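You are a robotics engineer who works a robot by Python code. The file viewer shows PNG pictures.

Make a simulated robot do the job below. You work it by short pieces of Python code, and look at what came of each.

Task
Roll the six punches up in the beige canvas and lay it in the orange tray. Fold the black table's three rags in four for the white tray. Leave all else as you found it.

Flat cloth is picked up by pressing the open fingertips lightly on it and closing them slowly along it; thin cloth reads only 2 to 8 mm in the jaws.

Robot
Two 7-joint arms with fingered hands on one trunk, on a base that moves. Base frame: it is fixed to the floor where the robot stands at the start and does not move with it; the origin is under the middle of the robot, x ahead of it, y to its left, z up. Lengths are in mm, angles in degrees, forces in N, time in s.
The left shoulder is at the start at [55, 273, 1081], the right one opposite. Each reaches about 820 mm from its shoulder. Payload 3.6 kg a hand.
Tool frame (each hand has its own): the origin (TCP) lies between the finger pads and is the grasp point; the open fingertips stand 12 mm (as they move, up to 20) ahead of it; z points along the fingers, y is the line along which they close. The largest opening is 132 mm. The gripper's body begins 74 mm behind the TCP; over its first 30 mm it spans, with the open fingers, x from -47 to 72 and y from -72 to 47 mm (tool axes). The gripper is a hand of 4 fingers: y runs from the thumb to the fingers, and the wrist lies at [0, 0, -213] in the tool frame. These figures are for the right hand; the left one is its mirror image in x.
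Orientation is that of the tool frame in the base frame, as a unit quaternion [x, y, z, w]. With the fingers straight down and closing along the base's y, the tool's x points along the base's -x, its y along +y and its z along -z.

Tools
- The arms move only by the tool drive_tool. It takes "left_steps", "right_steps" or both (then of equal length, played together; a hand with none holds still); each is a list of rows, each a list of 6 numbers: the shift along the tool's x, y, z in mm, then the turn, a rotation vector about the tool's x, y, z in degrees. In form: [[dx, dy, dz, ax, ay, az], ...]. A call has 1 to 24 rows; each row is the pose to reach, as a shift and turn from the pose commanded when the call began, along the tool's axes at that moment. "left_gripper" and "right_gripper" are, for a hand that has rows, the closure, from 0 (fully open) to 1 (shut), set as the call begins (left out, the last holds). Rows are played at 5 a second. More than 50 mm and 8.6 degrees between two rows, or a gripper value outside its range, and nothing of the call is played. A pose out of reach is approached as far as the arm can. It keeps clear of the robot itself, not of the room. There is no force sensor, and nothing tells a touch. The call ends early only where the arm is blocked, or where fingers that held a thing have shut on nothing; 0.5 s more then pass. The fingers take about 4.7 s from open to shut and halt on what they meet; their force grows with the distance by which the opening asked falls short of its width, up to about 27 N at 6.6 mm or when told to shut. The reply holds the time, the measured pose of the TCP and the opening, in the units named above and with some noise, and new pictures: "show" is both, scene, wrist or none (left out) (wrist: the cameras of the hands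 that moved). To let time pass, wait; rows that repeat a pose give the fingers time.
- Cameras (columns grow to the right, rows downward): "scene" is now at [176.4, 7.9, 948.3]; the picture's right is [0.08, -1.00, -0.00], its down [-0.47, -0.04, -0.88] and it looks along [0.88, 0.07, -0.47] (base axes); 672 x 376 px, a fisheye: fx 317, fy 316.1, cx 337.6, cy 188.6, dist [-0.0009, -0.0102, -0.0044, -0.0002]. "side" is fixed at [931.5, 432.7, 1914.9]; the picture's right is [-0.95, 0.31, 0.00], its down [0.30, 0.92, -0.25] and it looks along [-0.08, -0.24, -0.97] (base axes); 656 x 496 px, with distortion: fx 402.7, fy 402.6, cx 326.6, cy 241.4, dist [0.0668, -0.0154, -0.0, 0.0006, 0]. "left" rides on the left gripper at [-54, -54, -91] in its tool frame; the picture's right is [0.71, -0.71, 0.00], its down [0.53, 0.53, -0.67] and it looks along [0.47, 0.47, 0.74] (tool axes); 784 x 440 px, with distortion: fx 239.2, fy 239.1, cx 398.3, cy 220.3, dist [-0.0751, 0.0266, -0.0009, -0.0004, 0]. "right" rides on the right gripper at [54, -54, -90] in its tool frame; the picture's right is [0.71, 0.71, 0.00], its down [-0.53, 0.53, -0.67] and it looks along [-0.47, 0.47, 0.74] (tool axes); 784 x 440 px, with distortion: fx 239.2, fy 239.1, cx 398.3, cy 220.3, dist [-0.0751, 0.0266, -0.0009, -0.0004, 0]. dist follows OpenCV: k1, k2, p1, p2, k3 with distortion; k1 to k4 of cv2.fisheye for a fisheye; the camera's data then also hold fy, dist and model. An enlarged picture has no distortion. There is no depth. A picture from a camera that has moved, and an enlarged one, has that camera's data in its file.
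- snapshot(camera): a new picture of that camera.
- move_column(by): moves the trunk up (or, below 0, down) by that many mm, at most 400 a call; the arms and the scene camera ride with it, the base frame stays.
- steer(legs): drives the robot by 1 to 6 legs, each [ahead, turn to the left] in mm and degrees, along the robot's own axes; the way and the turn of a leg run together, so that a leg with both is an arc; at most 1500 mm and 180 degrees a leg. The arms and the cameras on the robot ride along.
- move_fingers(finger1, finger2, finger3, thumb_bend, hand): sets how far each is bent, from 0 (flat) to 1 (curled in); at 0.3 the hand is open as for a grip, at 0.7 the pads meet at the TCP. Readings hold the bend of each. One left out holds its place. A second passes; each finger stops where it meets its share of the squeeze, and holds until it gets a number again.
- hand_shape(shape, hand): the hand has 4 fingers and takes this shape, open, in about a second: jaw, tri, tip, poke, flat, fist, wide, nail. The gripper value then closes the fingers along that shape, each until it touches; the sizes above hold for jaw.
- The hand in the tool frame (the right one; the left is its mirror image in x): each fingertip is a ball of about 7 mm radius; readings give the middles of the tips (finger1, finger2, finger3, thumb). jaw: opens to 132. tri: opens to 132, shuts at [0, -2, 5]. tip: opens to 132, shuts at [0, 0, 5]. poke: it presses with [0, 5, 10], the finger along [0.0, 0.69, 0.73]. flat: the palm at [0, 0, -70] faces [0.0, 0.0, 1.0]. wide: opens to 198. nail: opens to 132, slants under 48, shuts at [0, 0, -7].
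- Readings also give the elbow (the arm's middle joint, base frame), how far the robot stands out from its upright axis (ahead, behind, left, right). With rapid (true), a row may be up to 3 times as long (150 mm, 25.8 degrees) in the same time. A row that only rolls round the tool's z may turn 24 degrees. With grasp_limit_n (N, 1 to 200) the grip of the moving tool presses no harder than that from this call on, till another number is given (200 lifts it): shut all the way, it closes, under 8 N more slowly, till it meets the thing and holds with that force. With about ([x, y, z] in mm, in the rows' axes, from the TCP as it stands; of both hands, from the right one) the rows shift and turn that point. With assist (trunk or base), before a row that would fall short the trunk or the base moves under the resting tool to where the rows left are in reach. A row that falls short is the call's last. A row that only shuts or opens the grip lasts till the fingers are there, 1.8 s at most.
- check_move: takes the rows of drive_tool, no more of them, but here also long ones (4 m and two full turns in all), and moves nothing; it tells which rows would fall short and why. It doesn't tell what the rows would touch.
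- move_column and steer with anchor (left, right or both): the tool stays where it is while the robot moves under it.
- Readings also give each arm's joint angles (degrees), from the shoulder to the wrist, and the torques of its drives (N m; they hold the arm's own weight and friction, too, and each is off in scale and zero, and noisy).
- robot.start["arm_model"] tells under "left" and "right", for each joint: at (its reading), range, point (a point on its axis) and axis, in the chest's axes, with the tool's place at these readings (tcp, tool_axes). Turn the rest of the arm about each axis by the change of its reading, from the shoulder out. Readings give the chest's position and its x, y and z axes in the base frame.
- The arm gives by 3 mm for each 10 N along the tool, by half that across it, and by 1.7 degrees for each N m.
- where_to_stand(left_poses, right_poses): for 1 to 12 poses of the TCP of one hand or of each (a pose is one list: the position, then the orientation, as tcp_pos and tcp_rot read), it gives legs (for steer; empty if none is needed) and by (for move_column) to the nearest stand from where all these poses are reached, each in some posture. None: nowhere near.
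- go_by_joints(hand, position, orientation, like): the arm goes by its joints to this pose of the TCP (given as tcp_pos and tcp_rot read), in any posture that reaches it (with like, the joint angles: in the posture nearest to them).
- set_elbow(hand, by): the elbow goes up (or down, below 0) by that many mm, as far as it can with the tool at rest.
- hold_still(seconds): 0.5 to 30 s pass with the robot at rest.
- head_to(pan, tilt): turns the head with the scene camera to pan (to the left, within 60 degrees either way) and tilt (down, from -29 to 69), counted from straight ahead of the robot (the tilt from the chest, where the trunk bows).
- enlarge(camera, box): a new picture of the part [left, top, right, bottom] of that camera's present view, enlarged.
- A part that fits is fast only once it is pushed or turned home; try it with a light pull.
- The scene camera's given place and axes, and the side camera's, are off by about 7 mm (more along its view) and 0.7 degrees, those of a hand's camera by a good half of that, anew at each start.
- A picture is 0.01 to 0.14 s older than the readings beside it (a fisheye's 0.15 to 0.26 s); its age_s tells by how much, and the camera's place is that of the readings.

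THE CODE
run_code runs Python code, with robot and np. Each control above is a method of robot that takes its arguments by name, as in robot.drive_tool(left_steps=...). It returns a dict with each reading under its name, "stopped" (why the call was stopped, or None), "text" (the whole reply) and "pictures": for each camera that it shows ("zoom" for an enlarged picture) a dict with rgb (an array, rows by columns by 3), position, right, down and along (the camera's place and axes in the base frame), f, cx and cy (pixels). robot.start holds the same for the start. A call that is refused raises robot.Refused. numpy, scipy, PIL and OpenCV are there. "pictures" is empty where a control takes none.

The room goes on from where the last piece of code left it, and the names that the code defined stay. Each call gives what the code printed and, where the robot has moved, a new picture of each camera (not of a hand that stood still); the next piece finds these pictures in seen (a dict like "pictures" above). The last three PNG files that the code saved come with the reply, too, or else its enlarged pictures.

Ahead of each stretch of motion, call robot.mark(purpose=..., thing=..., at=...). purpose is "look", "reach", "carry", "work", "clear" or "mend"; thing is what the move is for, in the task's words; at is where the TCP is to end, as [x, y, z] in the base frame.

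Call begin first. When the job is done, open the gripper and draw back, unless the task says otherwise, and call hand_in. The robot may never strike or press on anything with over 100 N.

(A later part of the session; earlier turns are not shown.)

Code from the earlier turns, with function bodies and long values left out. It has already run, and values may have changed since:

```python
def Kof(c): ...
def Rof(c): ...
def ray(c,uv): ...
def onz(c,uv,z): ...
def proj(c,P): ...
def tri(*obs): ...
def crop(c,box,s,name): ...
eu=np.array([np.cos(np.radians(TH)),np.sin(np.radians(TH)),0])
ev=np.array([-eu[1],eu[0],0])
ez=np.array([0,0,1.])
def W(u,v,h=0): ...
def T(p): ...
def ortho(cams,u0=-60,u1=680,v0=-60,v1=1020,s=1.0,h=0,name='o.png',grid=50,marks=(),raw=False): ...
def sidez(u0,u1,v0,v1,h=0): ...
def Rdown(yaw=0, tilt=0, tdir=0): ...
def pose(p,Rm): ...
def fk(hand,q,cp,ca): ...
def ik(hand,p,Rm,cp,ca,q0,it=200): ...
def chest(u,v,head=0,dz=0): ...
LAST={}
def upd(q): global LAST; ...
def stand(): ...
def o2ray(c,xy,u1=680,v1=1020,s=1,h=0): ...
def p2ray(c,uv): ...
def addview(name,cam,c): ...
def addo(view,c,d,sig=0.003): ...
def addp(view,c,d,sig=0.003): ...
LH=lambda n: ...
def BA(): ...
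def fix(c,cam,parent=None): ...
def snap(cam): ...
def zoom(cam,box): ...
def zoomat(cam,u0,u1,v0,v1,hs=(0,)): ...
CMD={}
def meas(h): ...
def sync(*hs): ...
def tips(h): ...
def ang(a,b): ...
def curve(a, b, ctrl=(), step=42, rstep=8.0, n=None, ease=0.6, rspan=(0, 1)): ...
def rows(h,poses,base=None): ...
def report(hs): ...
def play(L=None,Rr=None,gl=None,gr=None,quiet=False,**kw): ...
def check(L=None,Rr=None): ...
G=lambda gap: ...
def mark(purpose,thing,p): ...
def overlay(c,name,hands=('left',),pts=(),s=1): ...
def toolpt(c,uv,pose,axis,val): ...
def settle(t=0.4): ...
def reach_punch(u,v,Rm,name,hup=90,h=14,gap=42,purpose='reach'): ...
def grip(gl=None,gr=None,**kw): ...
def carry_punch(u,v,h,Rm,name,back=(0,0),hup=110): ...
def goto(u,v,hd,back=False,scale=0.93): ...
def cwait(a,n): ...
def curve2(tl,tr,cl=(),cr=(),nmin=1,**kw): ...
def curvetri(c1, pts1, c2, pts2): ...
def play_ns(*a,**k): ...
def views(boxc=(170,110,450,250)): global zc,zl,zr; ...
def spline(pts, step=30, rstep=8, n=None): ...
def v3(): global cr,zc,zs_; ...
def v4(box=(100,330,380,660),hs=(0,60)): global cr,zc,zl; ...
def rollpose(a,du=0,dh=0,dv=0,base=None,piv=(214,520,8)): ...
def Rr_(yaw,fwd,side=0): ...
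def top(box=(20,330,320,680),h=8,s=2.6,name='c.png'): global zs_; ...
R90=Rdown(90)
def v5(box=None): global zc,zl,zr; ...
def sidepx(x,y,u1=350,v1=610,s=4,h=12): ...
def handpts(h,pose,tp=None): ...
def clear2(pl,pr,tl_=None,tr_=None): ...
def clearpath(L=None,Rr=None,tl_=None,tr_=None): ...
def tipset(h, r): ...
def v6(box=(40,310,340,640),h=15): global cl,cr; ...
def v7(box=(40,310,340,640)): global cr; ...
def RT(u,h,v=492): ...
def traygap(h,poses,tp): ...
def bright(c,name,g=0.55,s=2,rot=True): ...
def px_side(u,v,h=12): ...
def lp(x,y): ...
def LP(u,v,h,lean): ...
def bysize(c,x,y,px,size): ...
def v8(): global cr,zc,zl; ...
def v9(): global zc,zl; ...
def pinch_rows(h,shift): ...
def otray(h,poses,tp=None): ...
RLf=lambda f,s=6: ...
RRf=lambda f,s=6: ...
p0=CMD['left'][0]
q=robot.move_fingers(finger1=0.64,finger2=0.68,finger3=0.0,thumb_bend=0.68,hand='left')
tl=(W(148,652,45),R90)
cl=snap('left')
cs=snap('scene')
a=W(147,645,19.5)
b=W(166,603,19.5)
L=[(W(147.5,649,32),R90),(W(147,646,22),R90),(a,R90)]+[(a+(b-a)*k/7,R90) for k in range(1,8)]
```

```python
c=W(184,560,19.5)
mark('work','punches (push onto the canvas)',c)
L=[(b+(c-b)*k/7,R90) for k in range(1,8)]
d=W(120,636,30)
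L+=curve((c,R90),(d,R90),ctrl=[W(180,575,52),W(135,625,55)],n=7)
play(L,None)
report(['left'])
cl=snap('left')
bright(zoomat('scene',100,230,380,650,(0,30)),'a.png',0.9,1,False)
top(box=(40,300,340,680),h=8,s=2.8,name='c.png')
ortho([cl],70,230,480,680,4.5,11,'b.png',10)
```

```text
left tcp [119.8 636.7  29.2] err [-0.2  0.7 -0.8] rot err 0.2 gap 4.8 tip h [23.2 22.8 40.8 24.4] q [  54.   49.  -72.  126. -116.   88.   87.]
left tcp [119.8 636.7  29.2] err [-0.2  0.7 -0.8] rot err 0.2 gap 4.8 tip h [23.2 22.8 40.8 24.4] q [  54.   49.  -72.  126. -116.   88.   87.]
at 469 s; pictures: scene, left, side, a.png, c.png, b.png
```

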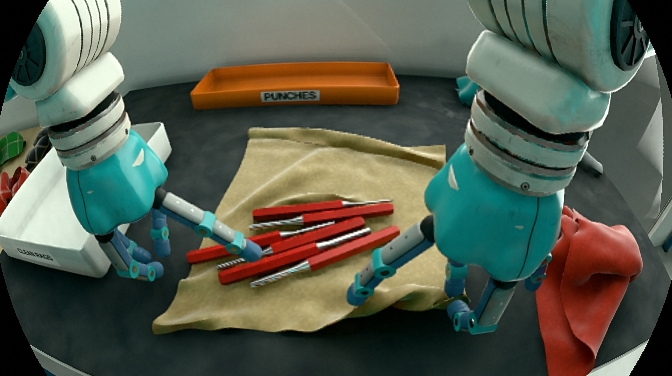

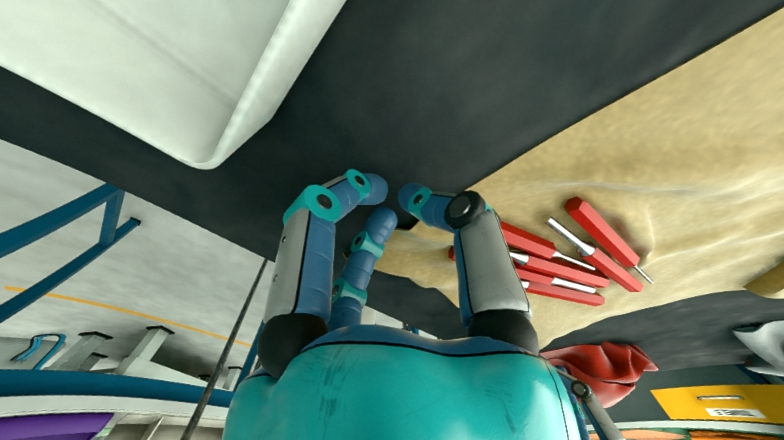

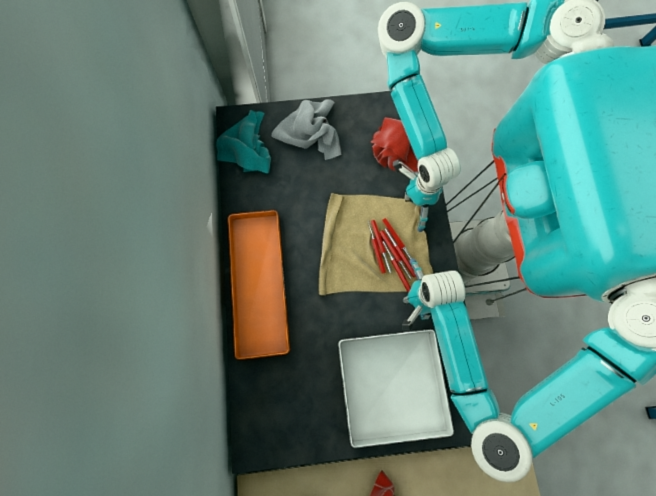

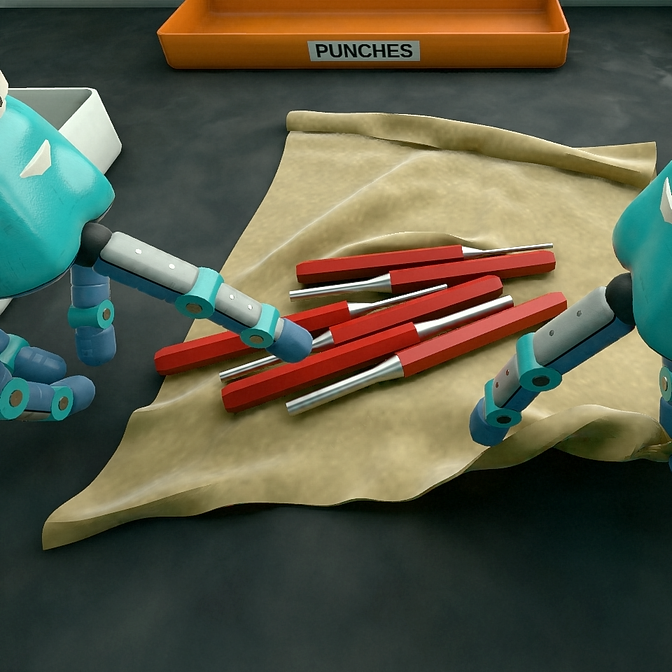

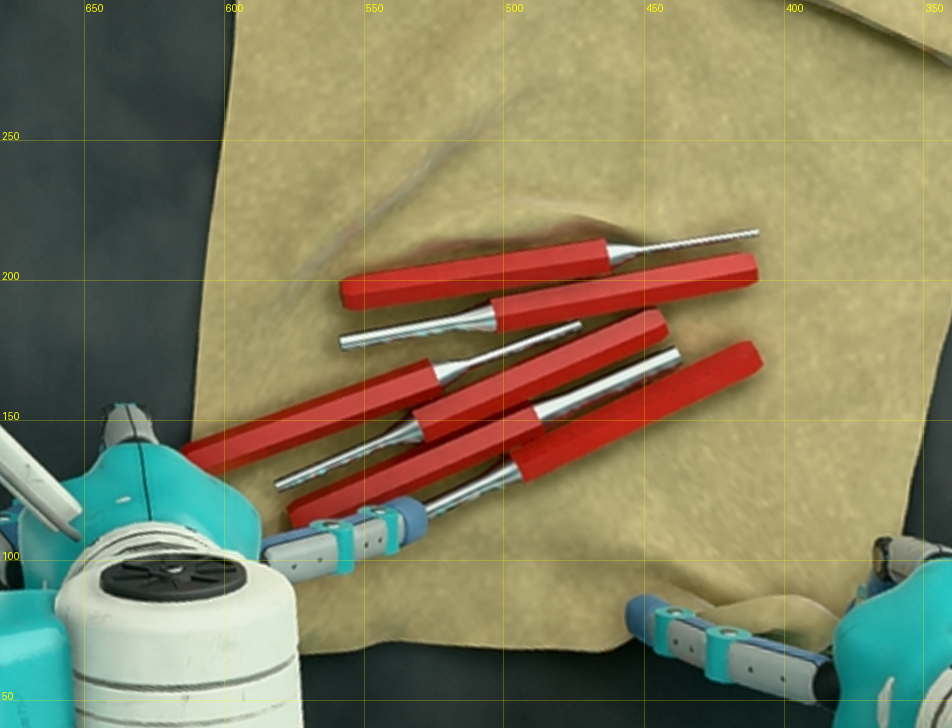

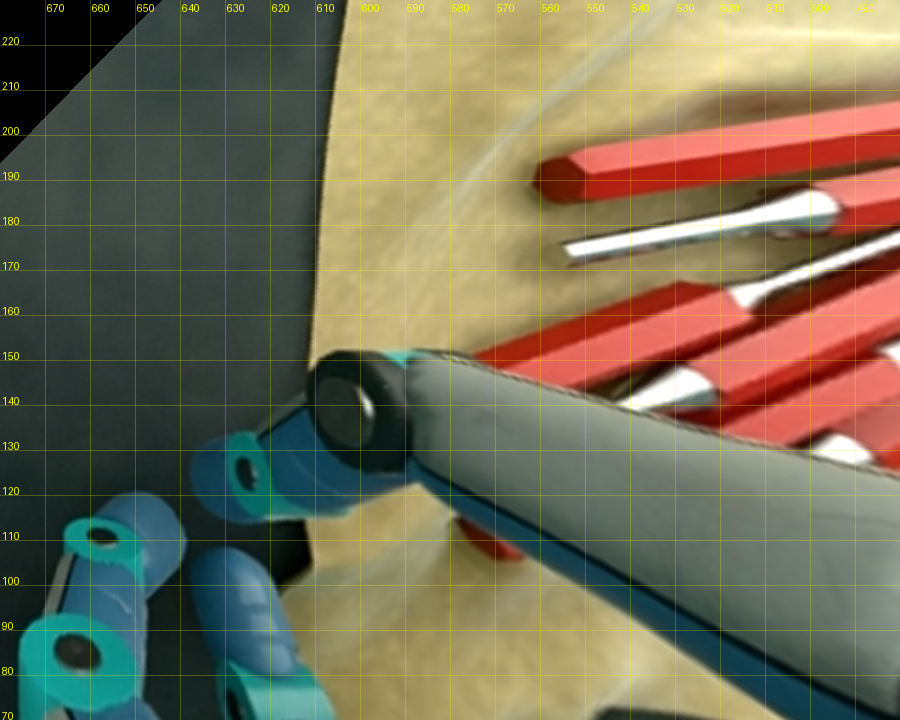

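```python
a=W(125,628,20); c=W(146,562,19.7)
mark('work','punches (push onto the canvas)',c)
L=[(W(123,632,24),R90),(a,R90)]+[(a+(c-a)*k/11,R90) for k in range(1,12)]
d=W(110,594,32)
L+=curve((c,R90),(d,R90),ctrl=[W(142,574,42),W(118,594,46)],n=5)
play(L,None)
report(['left'])
cl=snap('left')
bright(zoomat('scene',100,230,380,650,(0,30)),'a.png',0.9,1,False)
top(box=(40,300,340,680),h=8,s=2.8,name='c.png')
```

```text
left tcp [109.6 594.6  32.5] err [-0.4  0.6  0.5] rot err 0.3 gap 4.8 tip h [26.5 26.1 44.1 27.7] q [  56.   41.  -73.  125. -117.   91.   93.]
left tcp [109.6 594.6  32.5] err [-0.4  0.6  0.5] rot err 0.3 gap 4.8 tip h [26.5 26.1 44.1 27.7] q [  56.   41.  -73.  125. -117.   91.   93.]
at 473 s; pictures: scene, left, side, a.png, c.png
```

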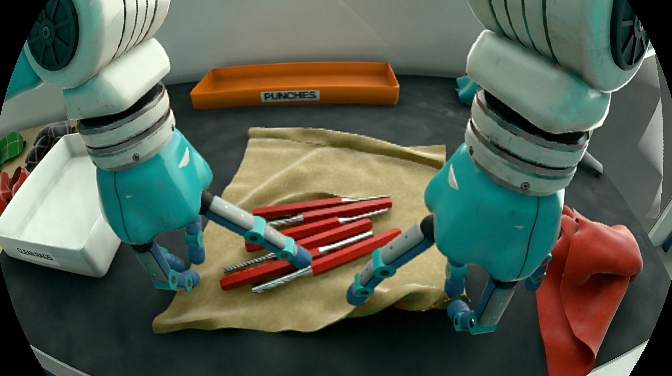

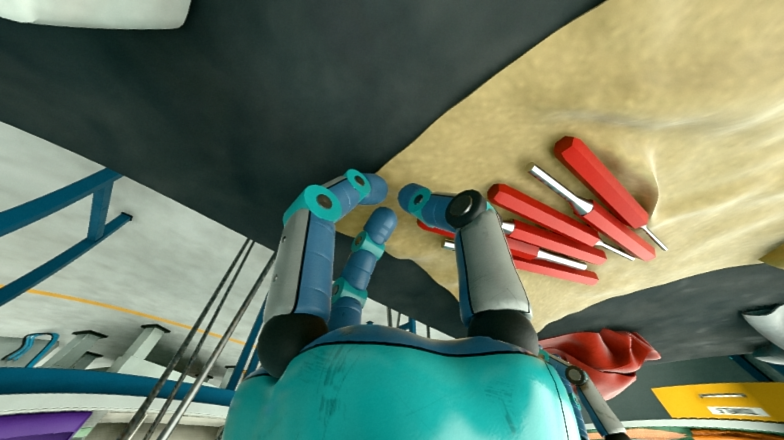

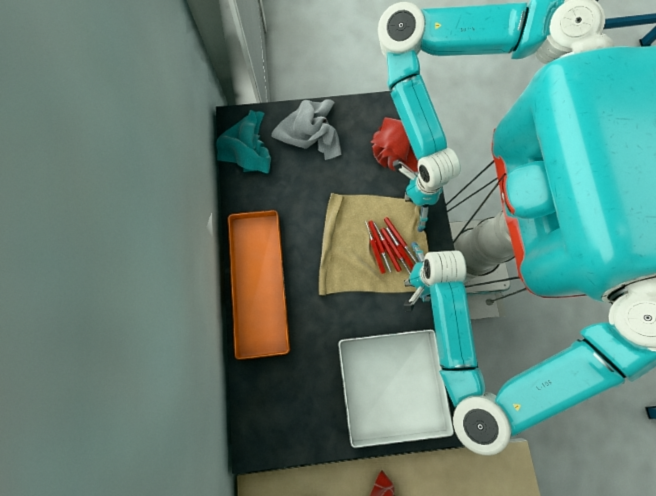

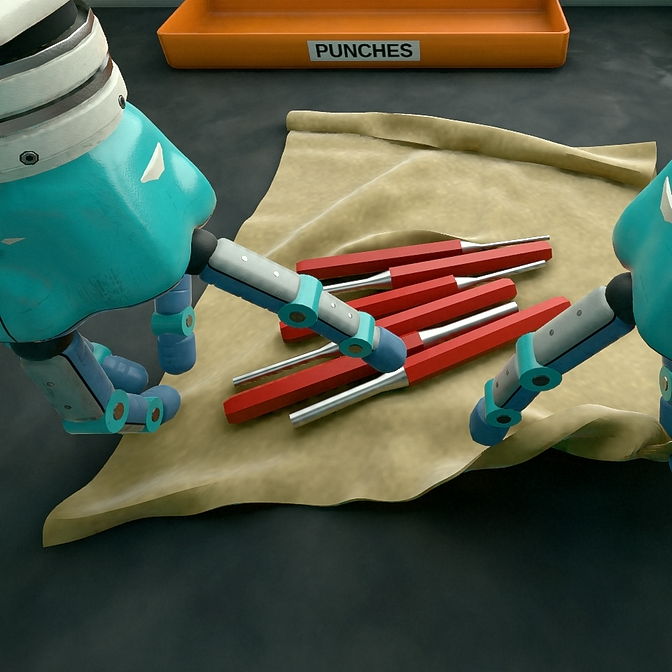

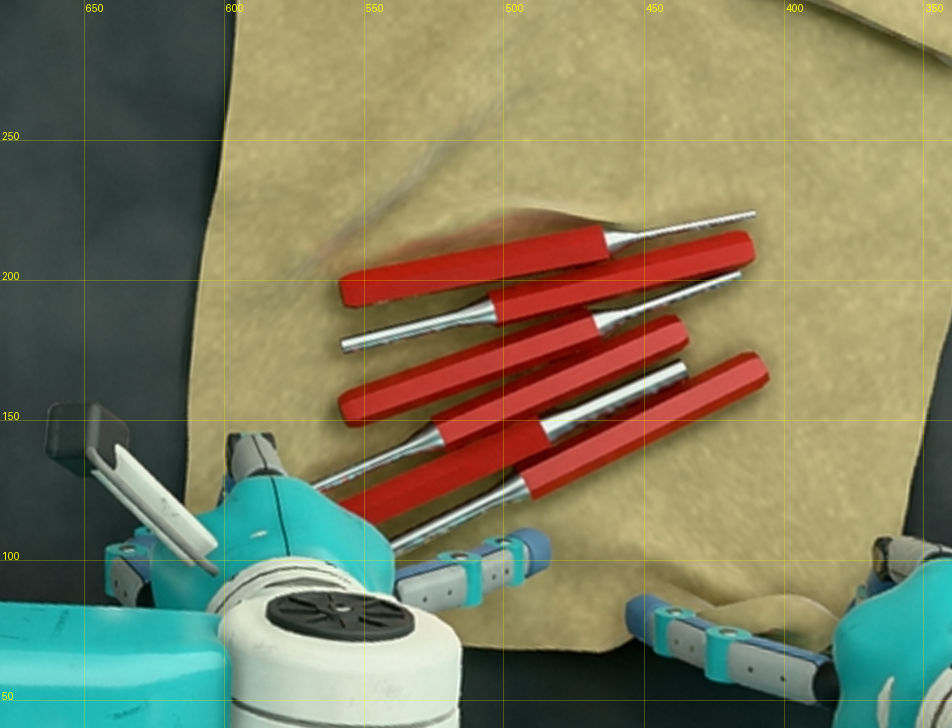

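```python
a=W(108,588,20); c=W(132,558,19.7)
mark('work','punches (push flush)',c)
L=[(W(108.5,591,24),R90),(a,R90)]+[(a+(c-a)*k/6,R90) for k in range(1,7)]
d=W(85,612,62)
L+=curve((c,R90),(d,R90),ctrl=[W(126,568,45)],n=4)
play(L,None)
q=robot.hand_shape(shape='tip',hand='left'); upd(q)
report(['left'])
cl=snap('left')
bright(zoomat('scene',30,230,380,660,(0,30)),'a.png',0.9,1,False)
top(box=(20,300,320,680),h=8,s=2.6,name='c.png')
ortho([cl],10,170,530,690,5,6,'b.png',10)
```

```text
left tcp [ 84.4 612.6  61.9] err [-0.6  0.6 -0.1] rot err 0.3 gap 4.8 tip h [55.9 56.9 73.5 57.1] q [  56.   45.  -70.  134. -114.   94.   97.]
left tcp [ 84.6 611.7  61.7] err [-0.4 -0.3 -0.3] rot err 0.2 gap 103.2 tip h [68.  54.5 70.1 55.5] q [  56.   45.  -70.  133. -114.   94.   97.]
at 478 s; pictures: scene, left, side, a.png, c.png, b.png
```

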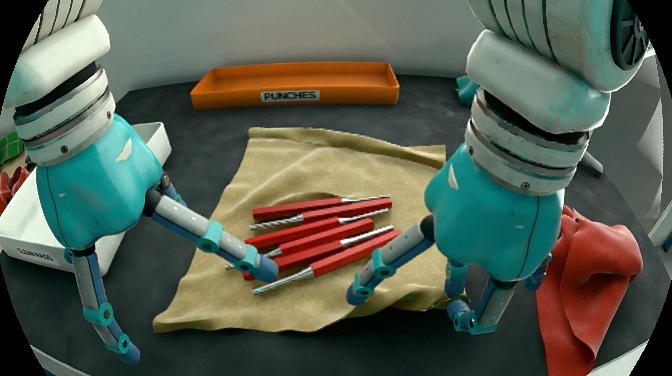

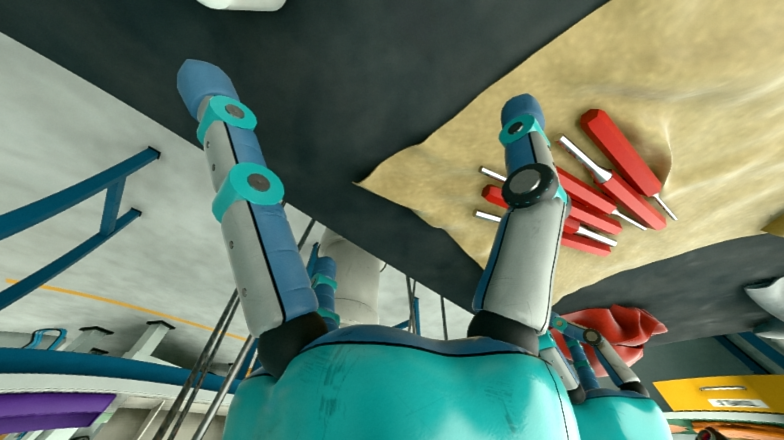

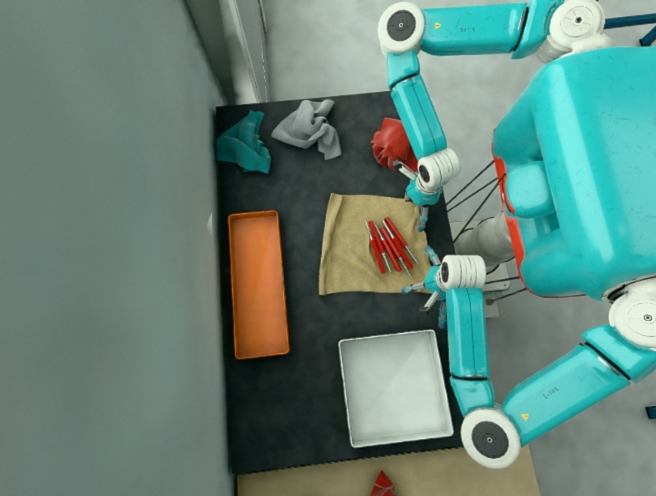

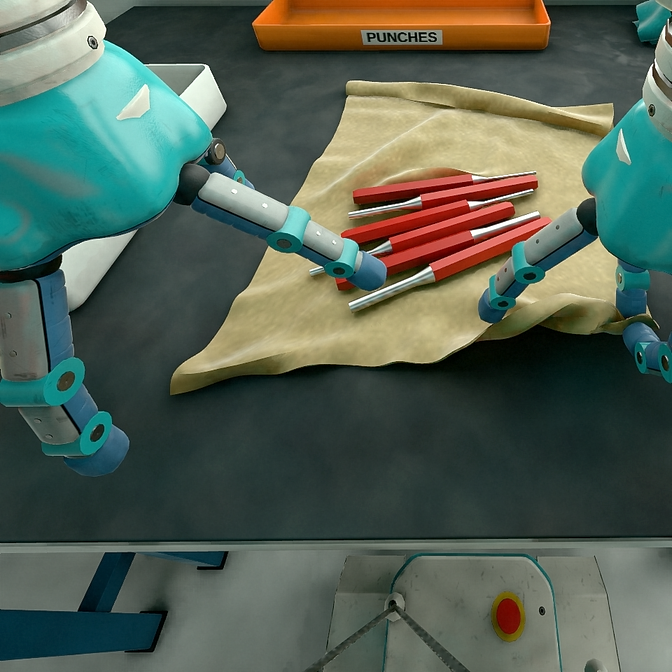

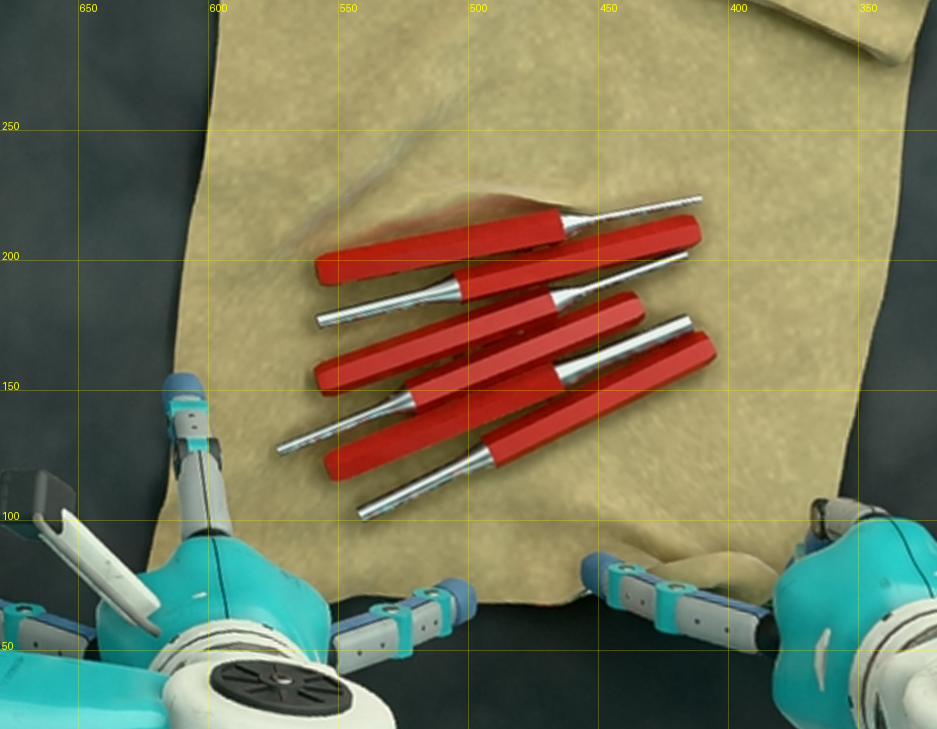

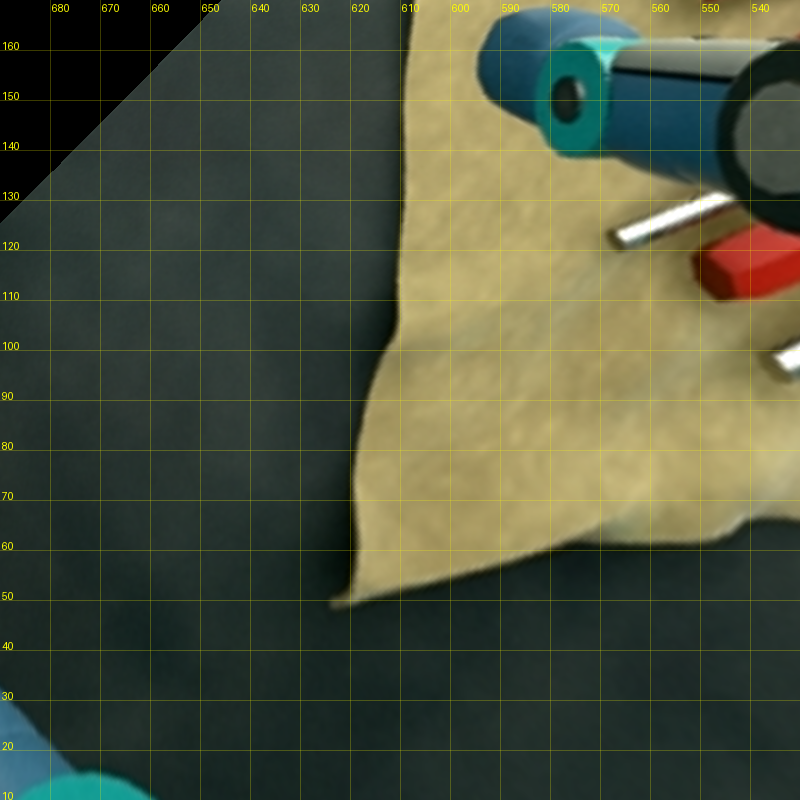

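```python
pl=W(74,601,13.7)
mark('reach','beige canvas (near left corner)',pl)
L=curve(CMD['left'],(W(74,601,40),R90),n=7)+[(W(74,601,28),R90),(W(74,601,18),R90),(pl,R90),(pl,R90)]
play(L,None,G(52),None)
play(pinch_rows('left',9*eu),None,1.0,None)
report(['left'])
print(LAST['left_fingertips'])
bright(zoom('left',[330,130,560,290]),'a.png',0.8,1,False)
bright(zoomat('scene',50,120,560,640,(0,40)),'b.png',0.9,1,False)
```

```text
left tcp [ 74.4 601.5  16.6] err [0.4 0.5 2.9] rot err 0.5 gap 51.2 tip h [22.6 11.9 26.6 13.1] q [  52.   41.  -76.  130. -122.   92.   97.]
left tcp [ 82.4 601.2  15.7] err [-0.6  0.2  2. ] rot err 0.3 gap 9.2 tip h [13.3 16.8 13.8 13.4] q [  53.   42.  -76.  128. -121.   90.   96.]
left tcp [ 82.4 601.2  15.7] err [-0.6  0.2  2. ] rot err 0.3 gap 9.2 tip h [13.3 16.8 13.8 13.4] q [  53.   42.  -76.  128. -121.   90.   96.]
[[-80.6, -0.3, 2.3], [-0.3, 3.0, -1.1], [81.0, 0.0, 2.0], [0.3, -8.2, 2.3]]
at 483 s; pictures: scene, left, side, a.png, b.png
```

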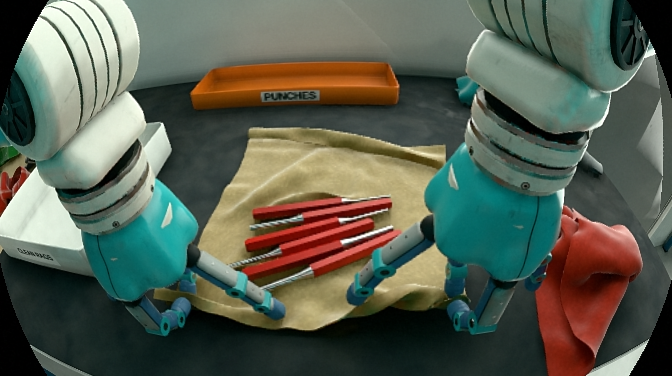

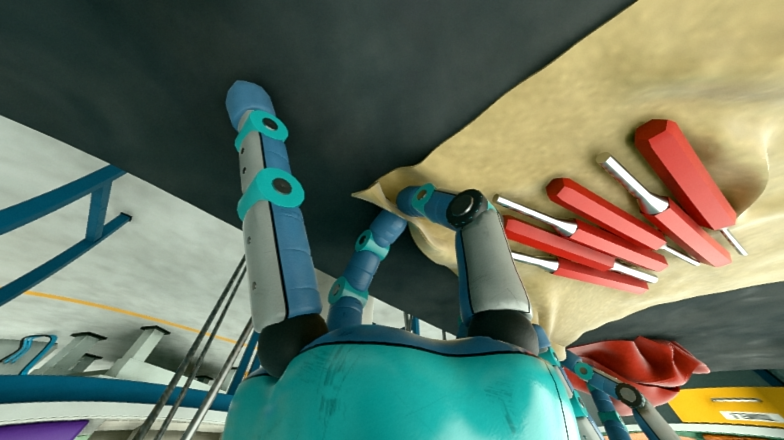

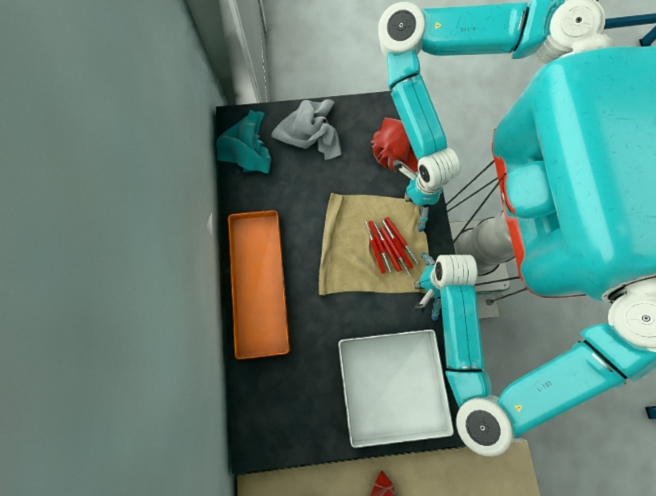

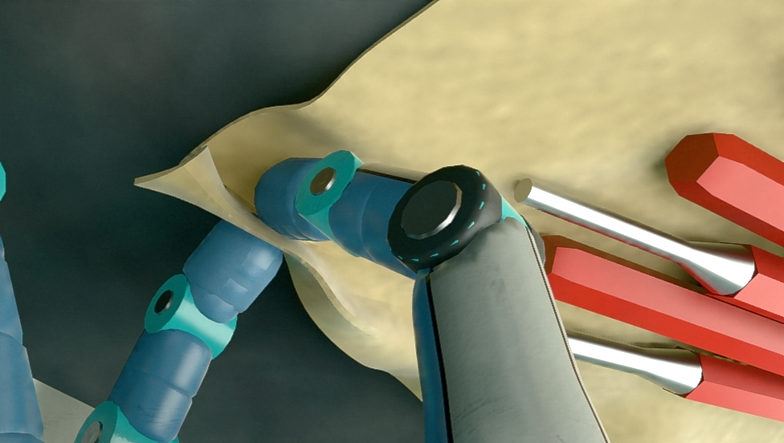

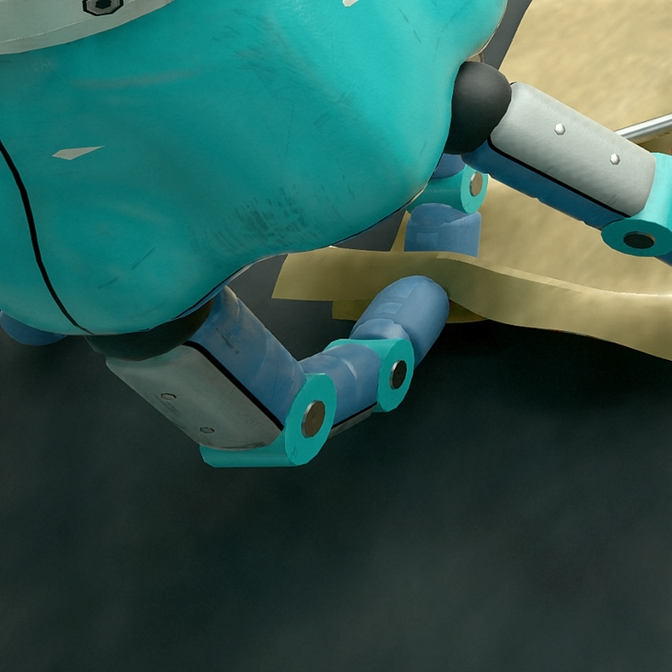

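```python
tl=(W(168,606,106),R90); tr=(W(168,378,106),R90)
L,Rr=curve2(tl,tr,cl=[W(88,603,50)],cr=[W(98,381,60)],nmin=10,step=16)
print(clearpath(L,Rr)); check(L,Rr)
mark('work','punches (gather them in the canvas)',tl[0])
play_ns(L,Rr)
report(['left','right'])
top(box=(20,380,300,660),h=8,s=2.6,name='c.png')
cl=snap('left'); bright(cl,'l.png',0.8,2,False)
cr=snap('right'); bright(cr,'r.png',0.8,2,False)
```

```text
[52, 52, 52, 52, 53, 54, 54, 55, 56, 56]
every row is in reach
left fingertips at the last pose, as now bent (base frame): [[724.0, 446.0, 950.0], [705.0, 368.0, 953.0], [691.0, 288.0, 950.0], [716.0, 365.0, 949.0]]
right fingertips at the last pose, as now bent (base frame): [[645.0, 69.0, 946.0], [646.0, 147.0, 948.0], [677.0, 217.0, 946.0], [659.0, 144.0, 948.0]]
left tcp [167.5 606.2 106. ] err [-0.5  0.2  0. ] rot err 0.2 gap 9.2 tip h [103.7 105.7 102.2 101.9] q [  64.   45.  -65.  119. -104.   94.   85.]
right tcp [167.1 378.9 103.7] err [-0.9  0.9 -2.3] rot err 0.2 gap 12.0 tip h [ 99.6 102.   99.8 101.3] q [ 84.  38. -84. 112. -95.  78.  91.]
left tcp [167.5 606.2 106. ] err [-0.5  0.2  0. ] rot err 0.2 gap 9.2 tip h [103.7 105.7 102.2 101.9] q [  64.   45.  -65.  119. -104.   94.   85.]
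right tcp [167.1 378.9 103.7] err [-0.9  0.9 -2.3] rot err 0.2 gap 12.0 tip h [ 99.6 102.   99.8 101.3] q [ 84.  38. -84. 112. -95.  78.  91.]
at 485 s; pictures: scene, right, left, side, c.png, l.png, r.png
```

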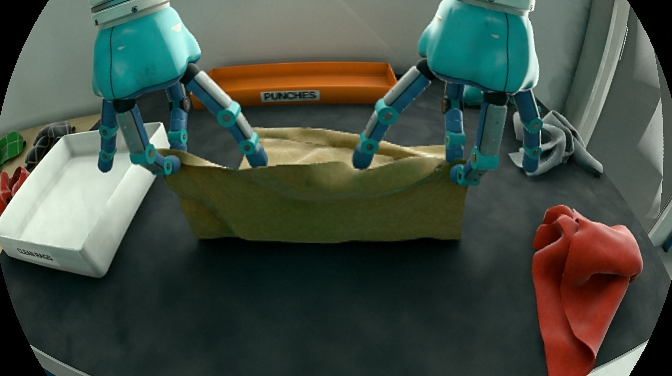

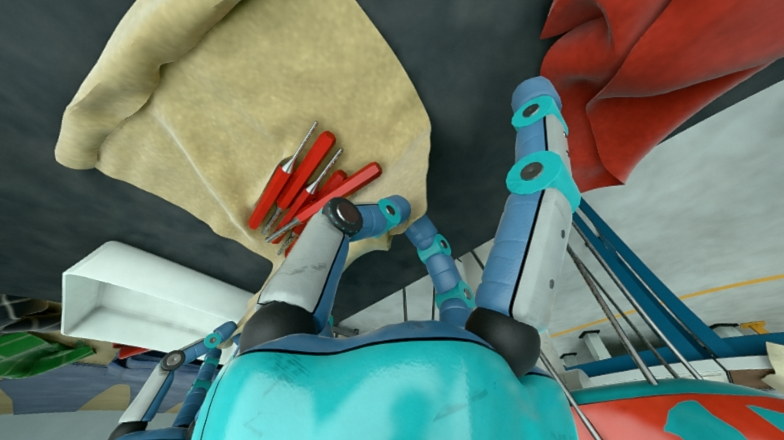

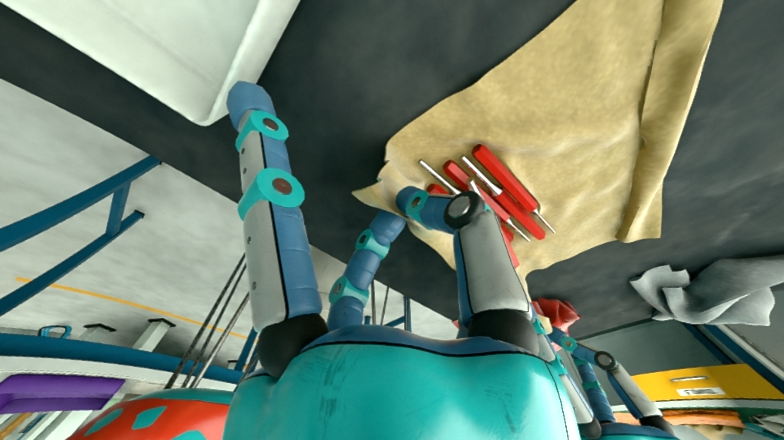

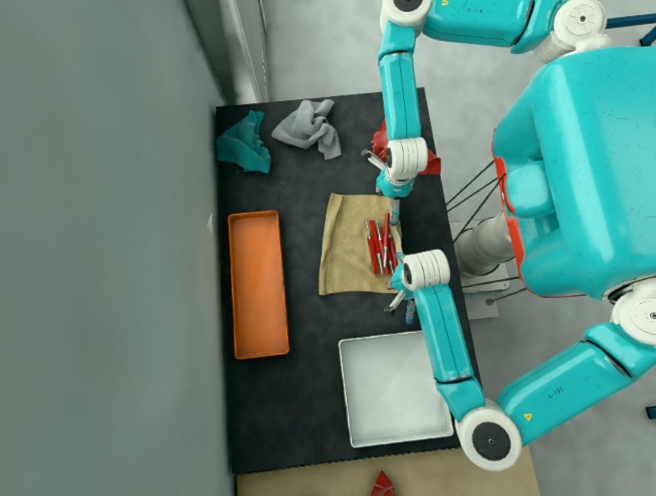

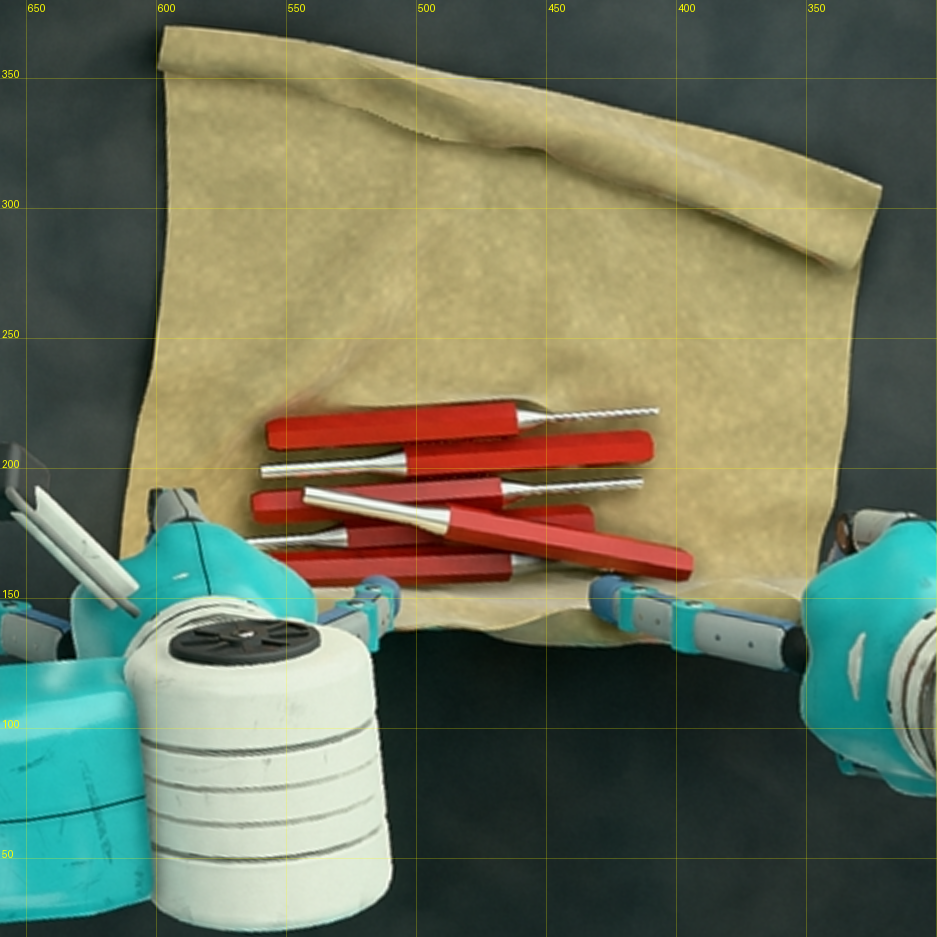

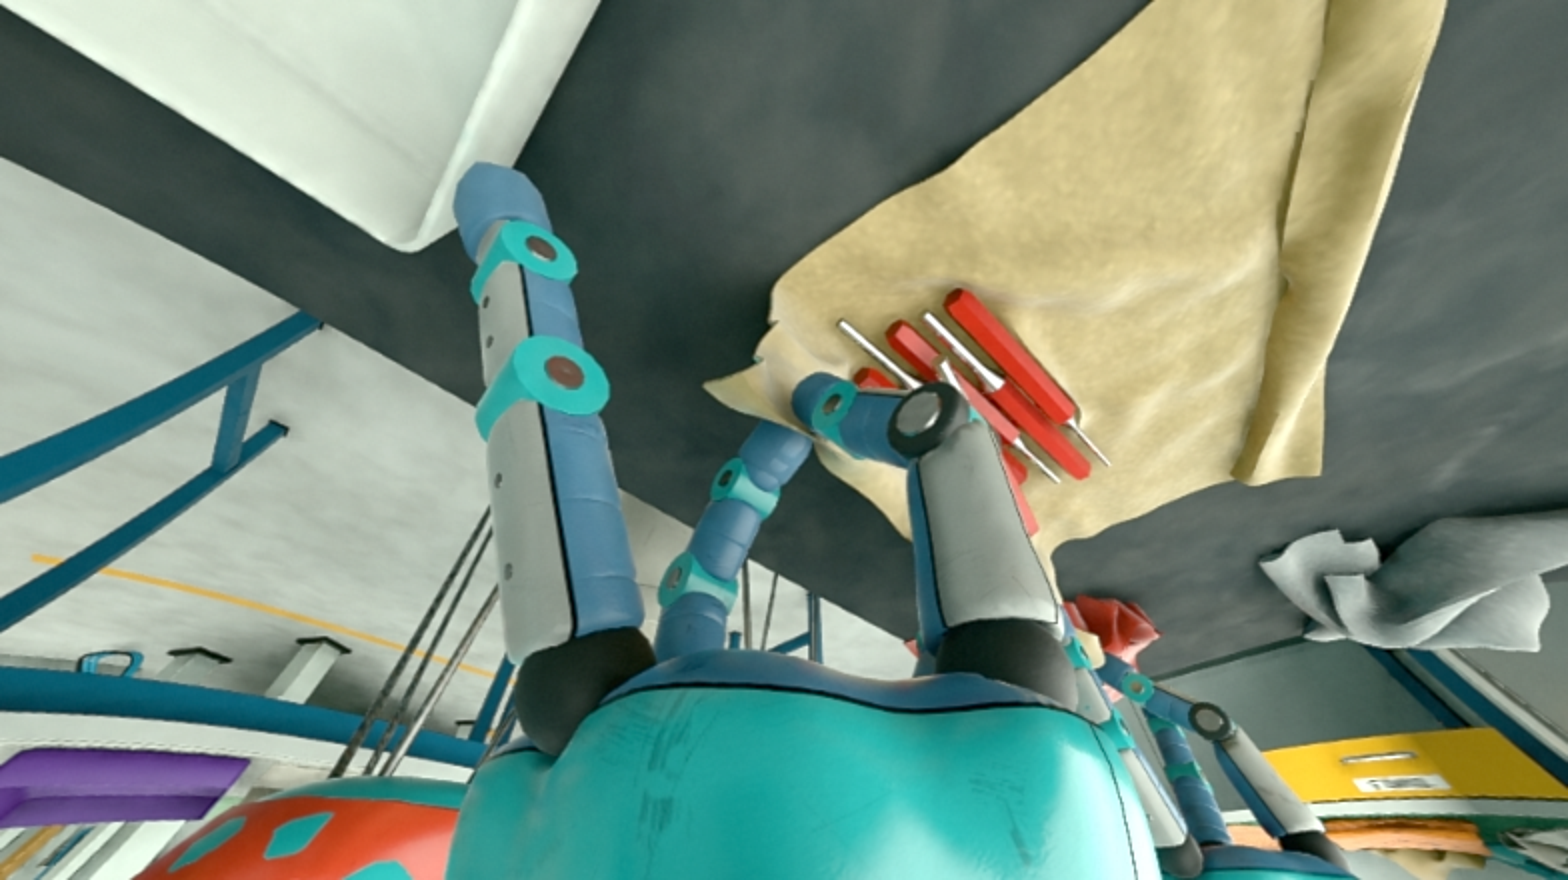

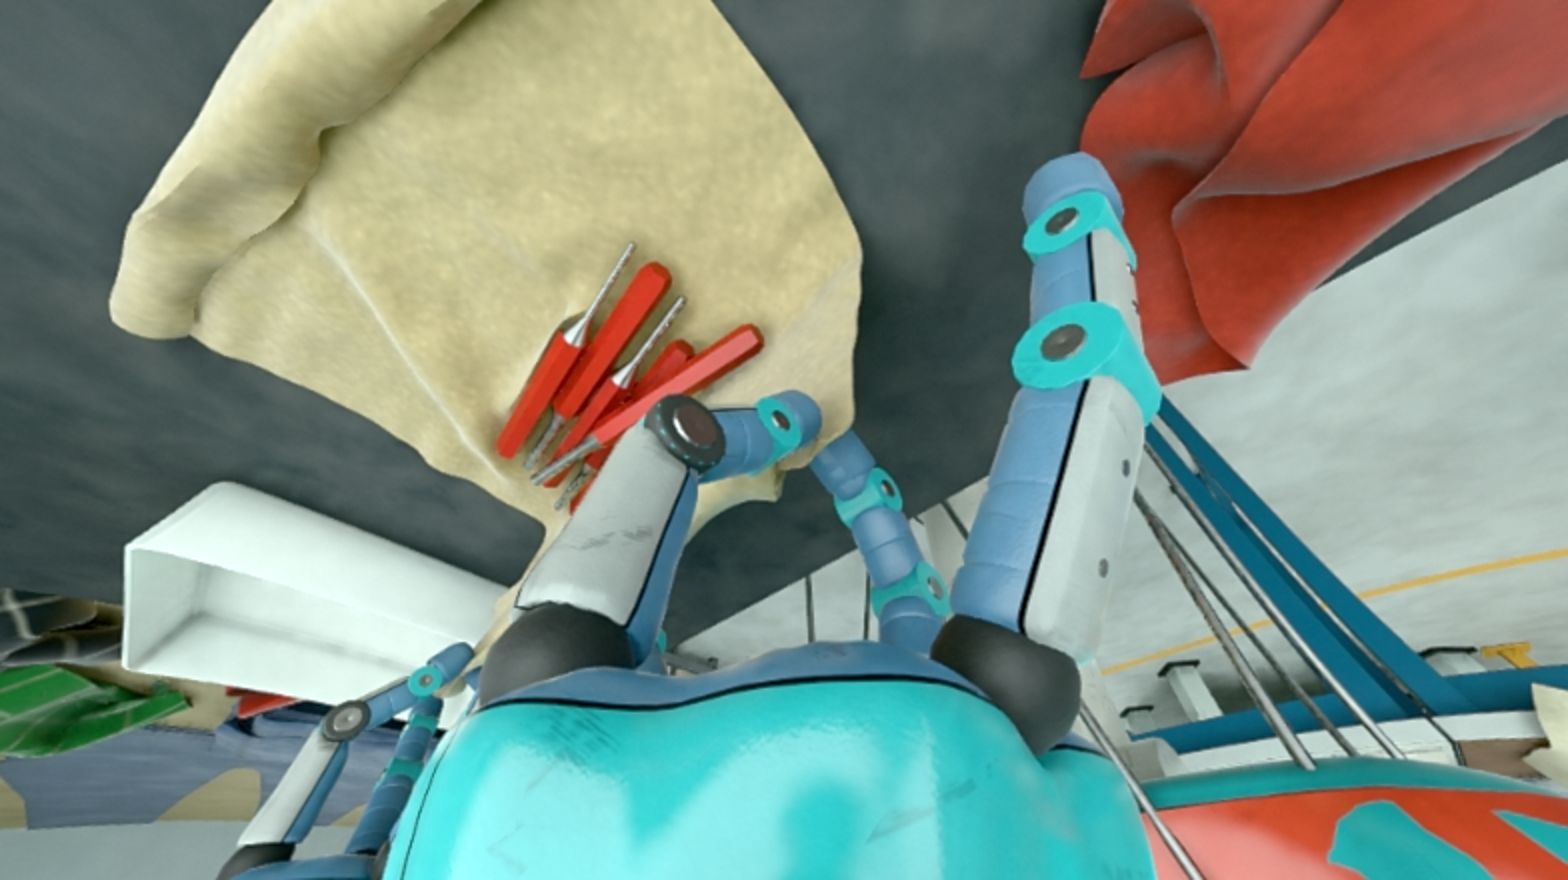

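```python
tl=(W(208,605,146),R90); tr=(W(208,377,146),R90)
L,Rr=curve2(tl,tr,nmin=8,step=16)
check(L,Rr)
mark('work','punches (gather them in the canvas)',tl[0])
play_ns(L,Rr)
report(['left','right'])
top(box=(60,380,320,640),h=8,s=2.9,name='c.png')
cl=snap('left'); bright(cl,'l.png',0.8,2,False)
cr=snap('right'); bright(cr,'r.png',0.8,2,False)
```

```text
every row is in reach
left fingertips at the last pose, as now bent (base frame): [[763.0, 437.0, 990.0], [743.0, 359.0, 992.0], [731.0, 284.0, 988.0], [755.0, 356.0, 988.0]]
right fingertips at the last pose, as now bent (base frame): [[683.0, 60.0, 987.0], [685.0, 138.0, 989.0], [715.0, 208.0, 987.0], [697.0, 135.0, 989.0]]
left tcp [207.9 605.5 146.1] err [-0.1  0.5  0.1] rot err 0.2 gap 9.2 tip h [143.7 145.8 142.4 142. ] q [ 70.  44. -61. 112. -98.  96.  79.]
right tcp [207.6 377.4 144.7] err [-0.4  0.4 -1.3] rot err 0.3 gap 12.0 tip h [140.6 143.  140.8 142.3] q [ 87.  39. -81. 105. -89.  81.  83.]
left tcp [207.9 605.5 146.1] err [-0.1  0.5  0.1] rot err 0.2 gap 9.2 tip h [143.7 145.8 142.4 142. ] q [ 70.  44. -61. 112. -98.  96.  79.]
right tcp [207.6 377.4 144.7] err [-0.4  0.4 -1.3] rot err 0.3 gap 12.0 tip h [140.6 143.  140.8 142.3] q [ 87.  39. -81. 105. -89.  81.  83.]
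at 488 s; pictures: scene, right, left, side, c.png, l.png, r.png
```

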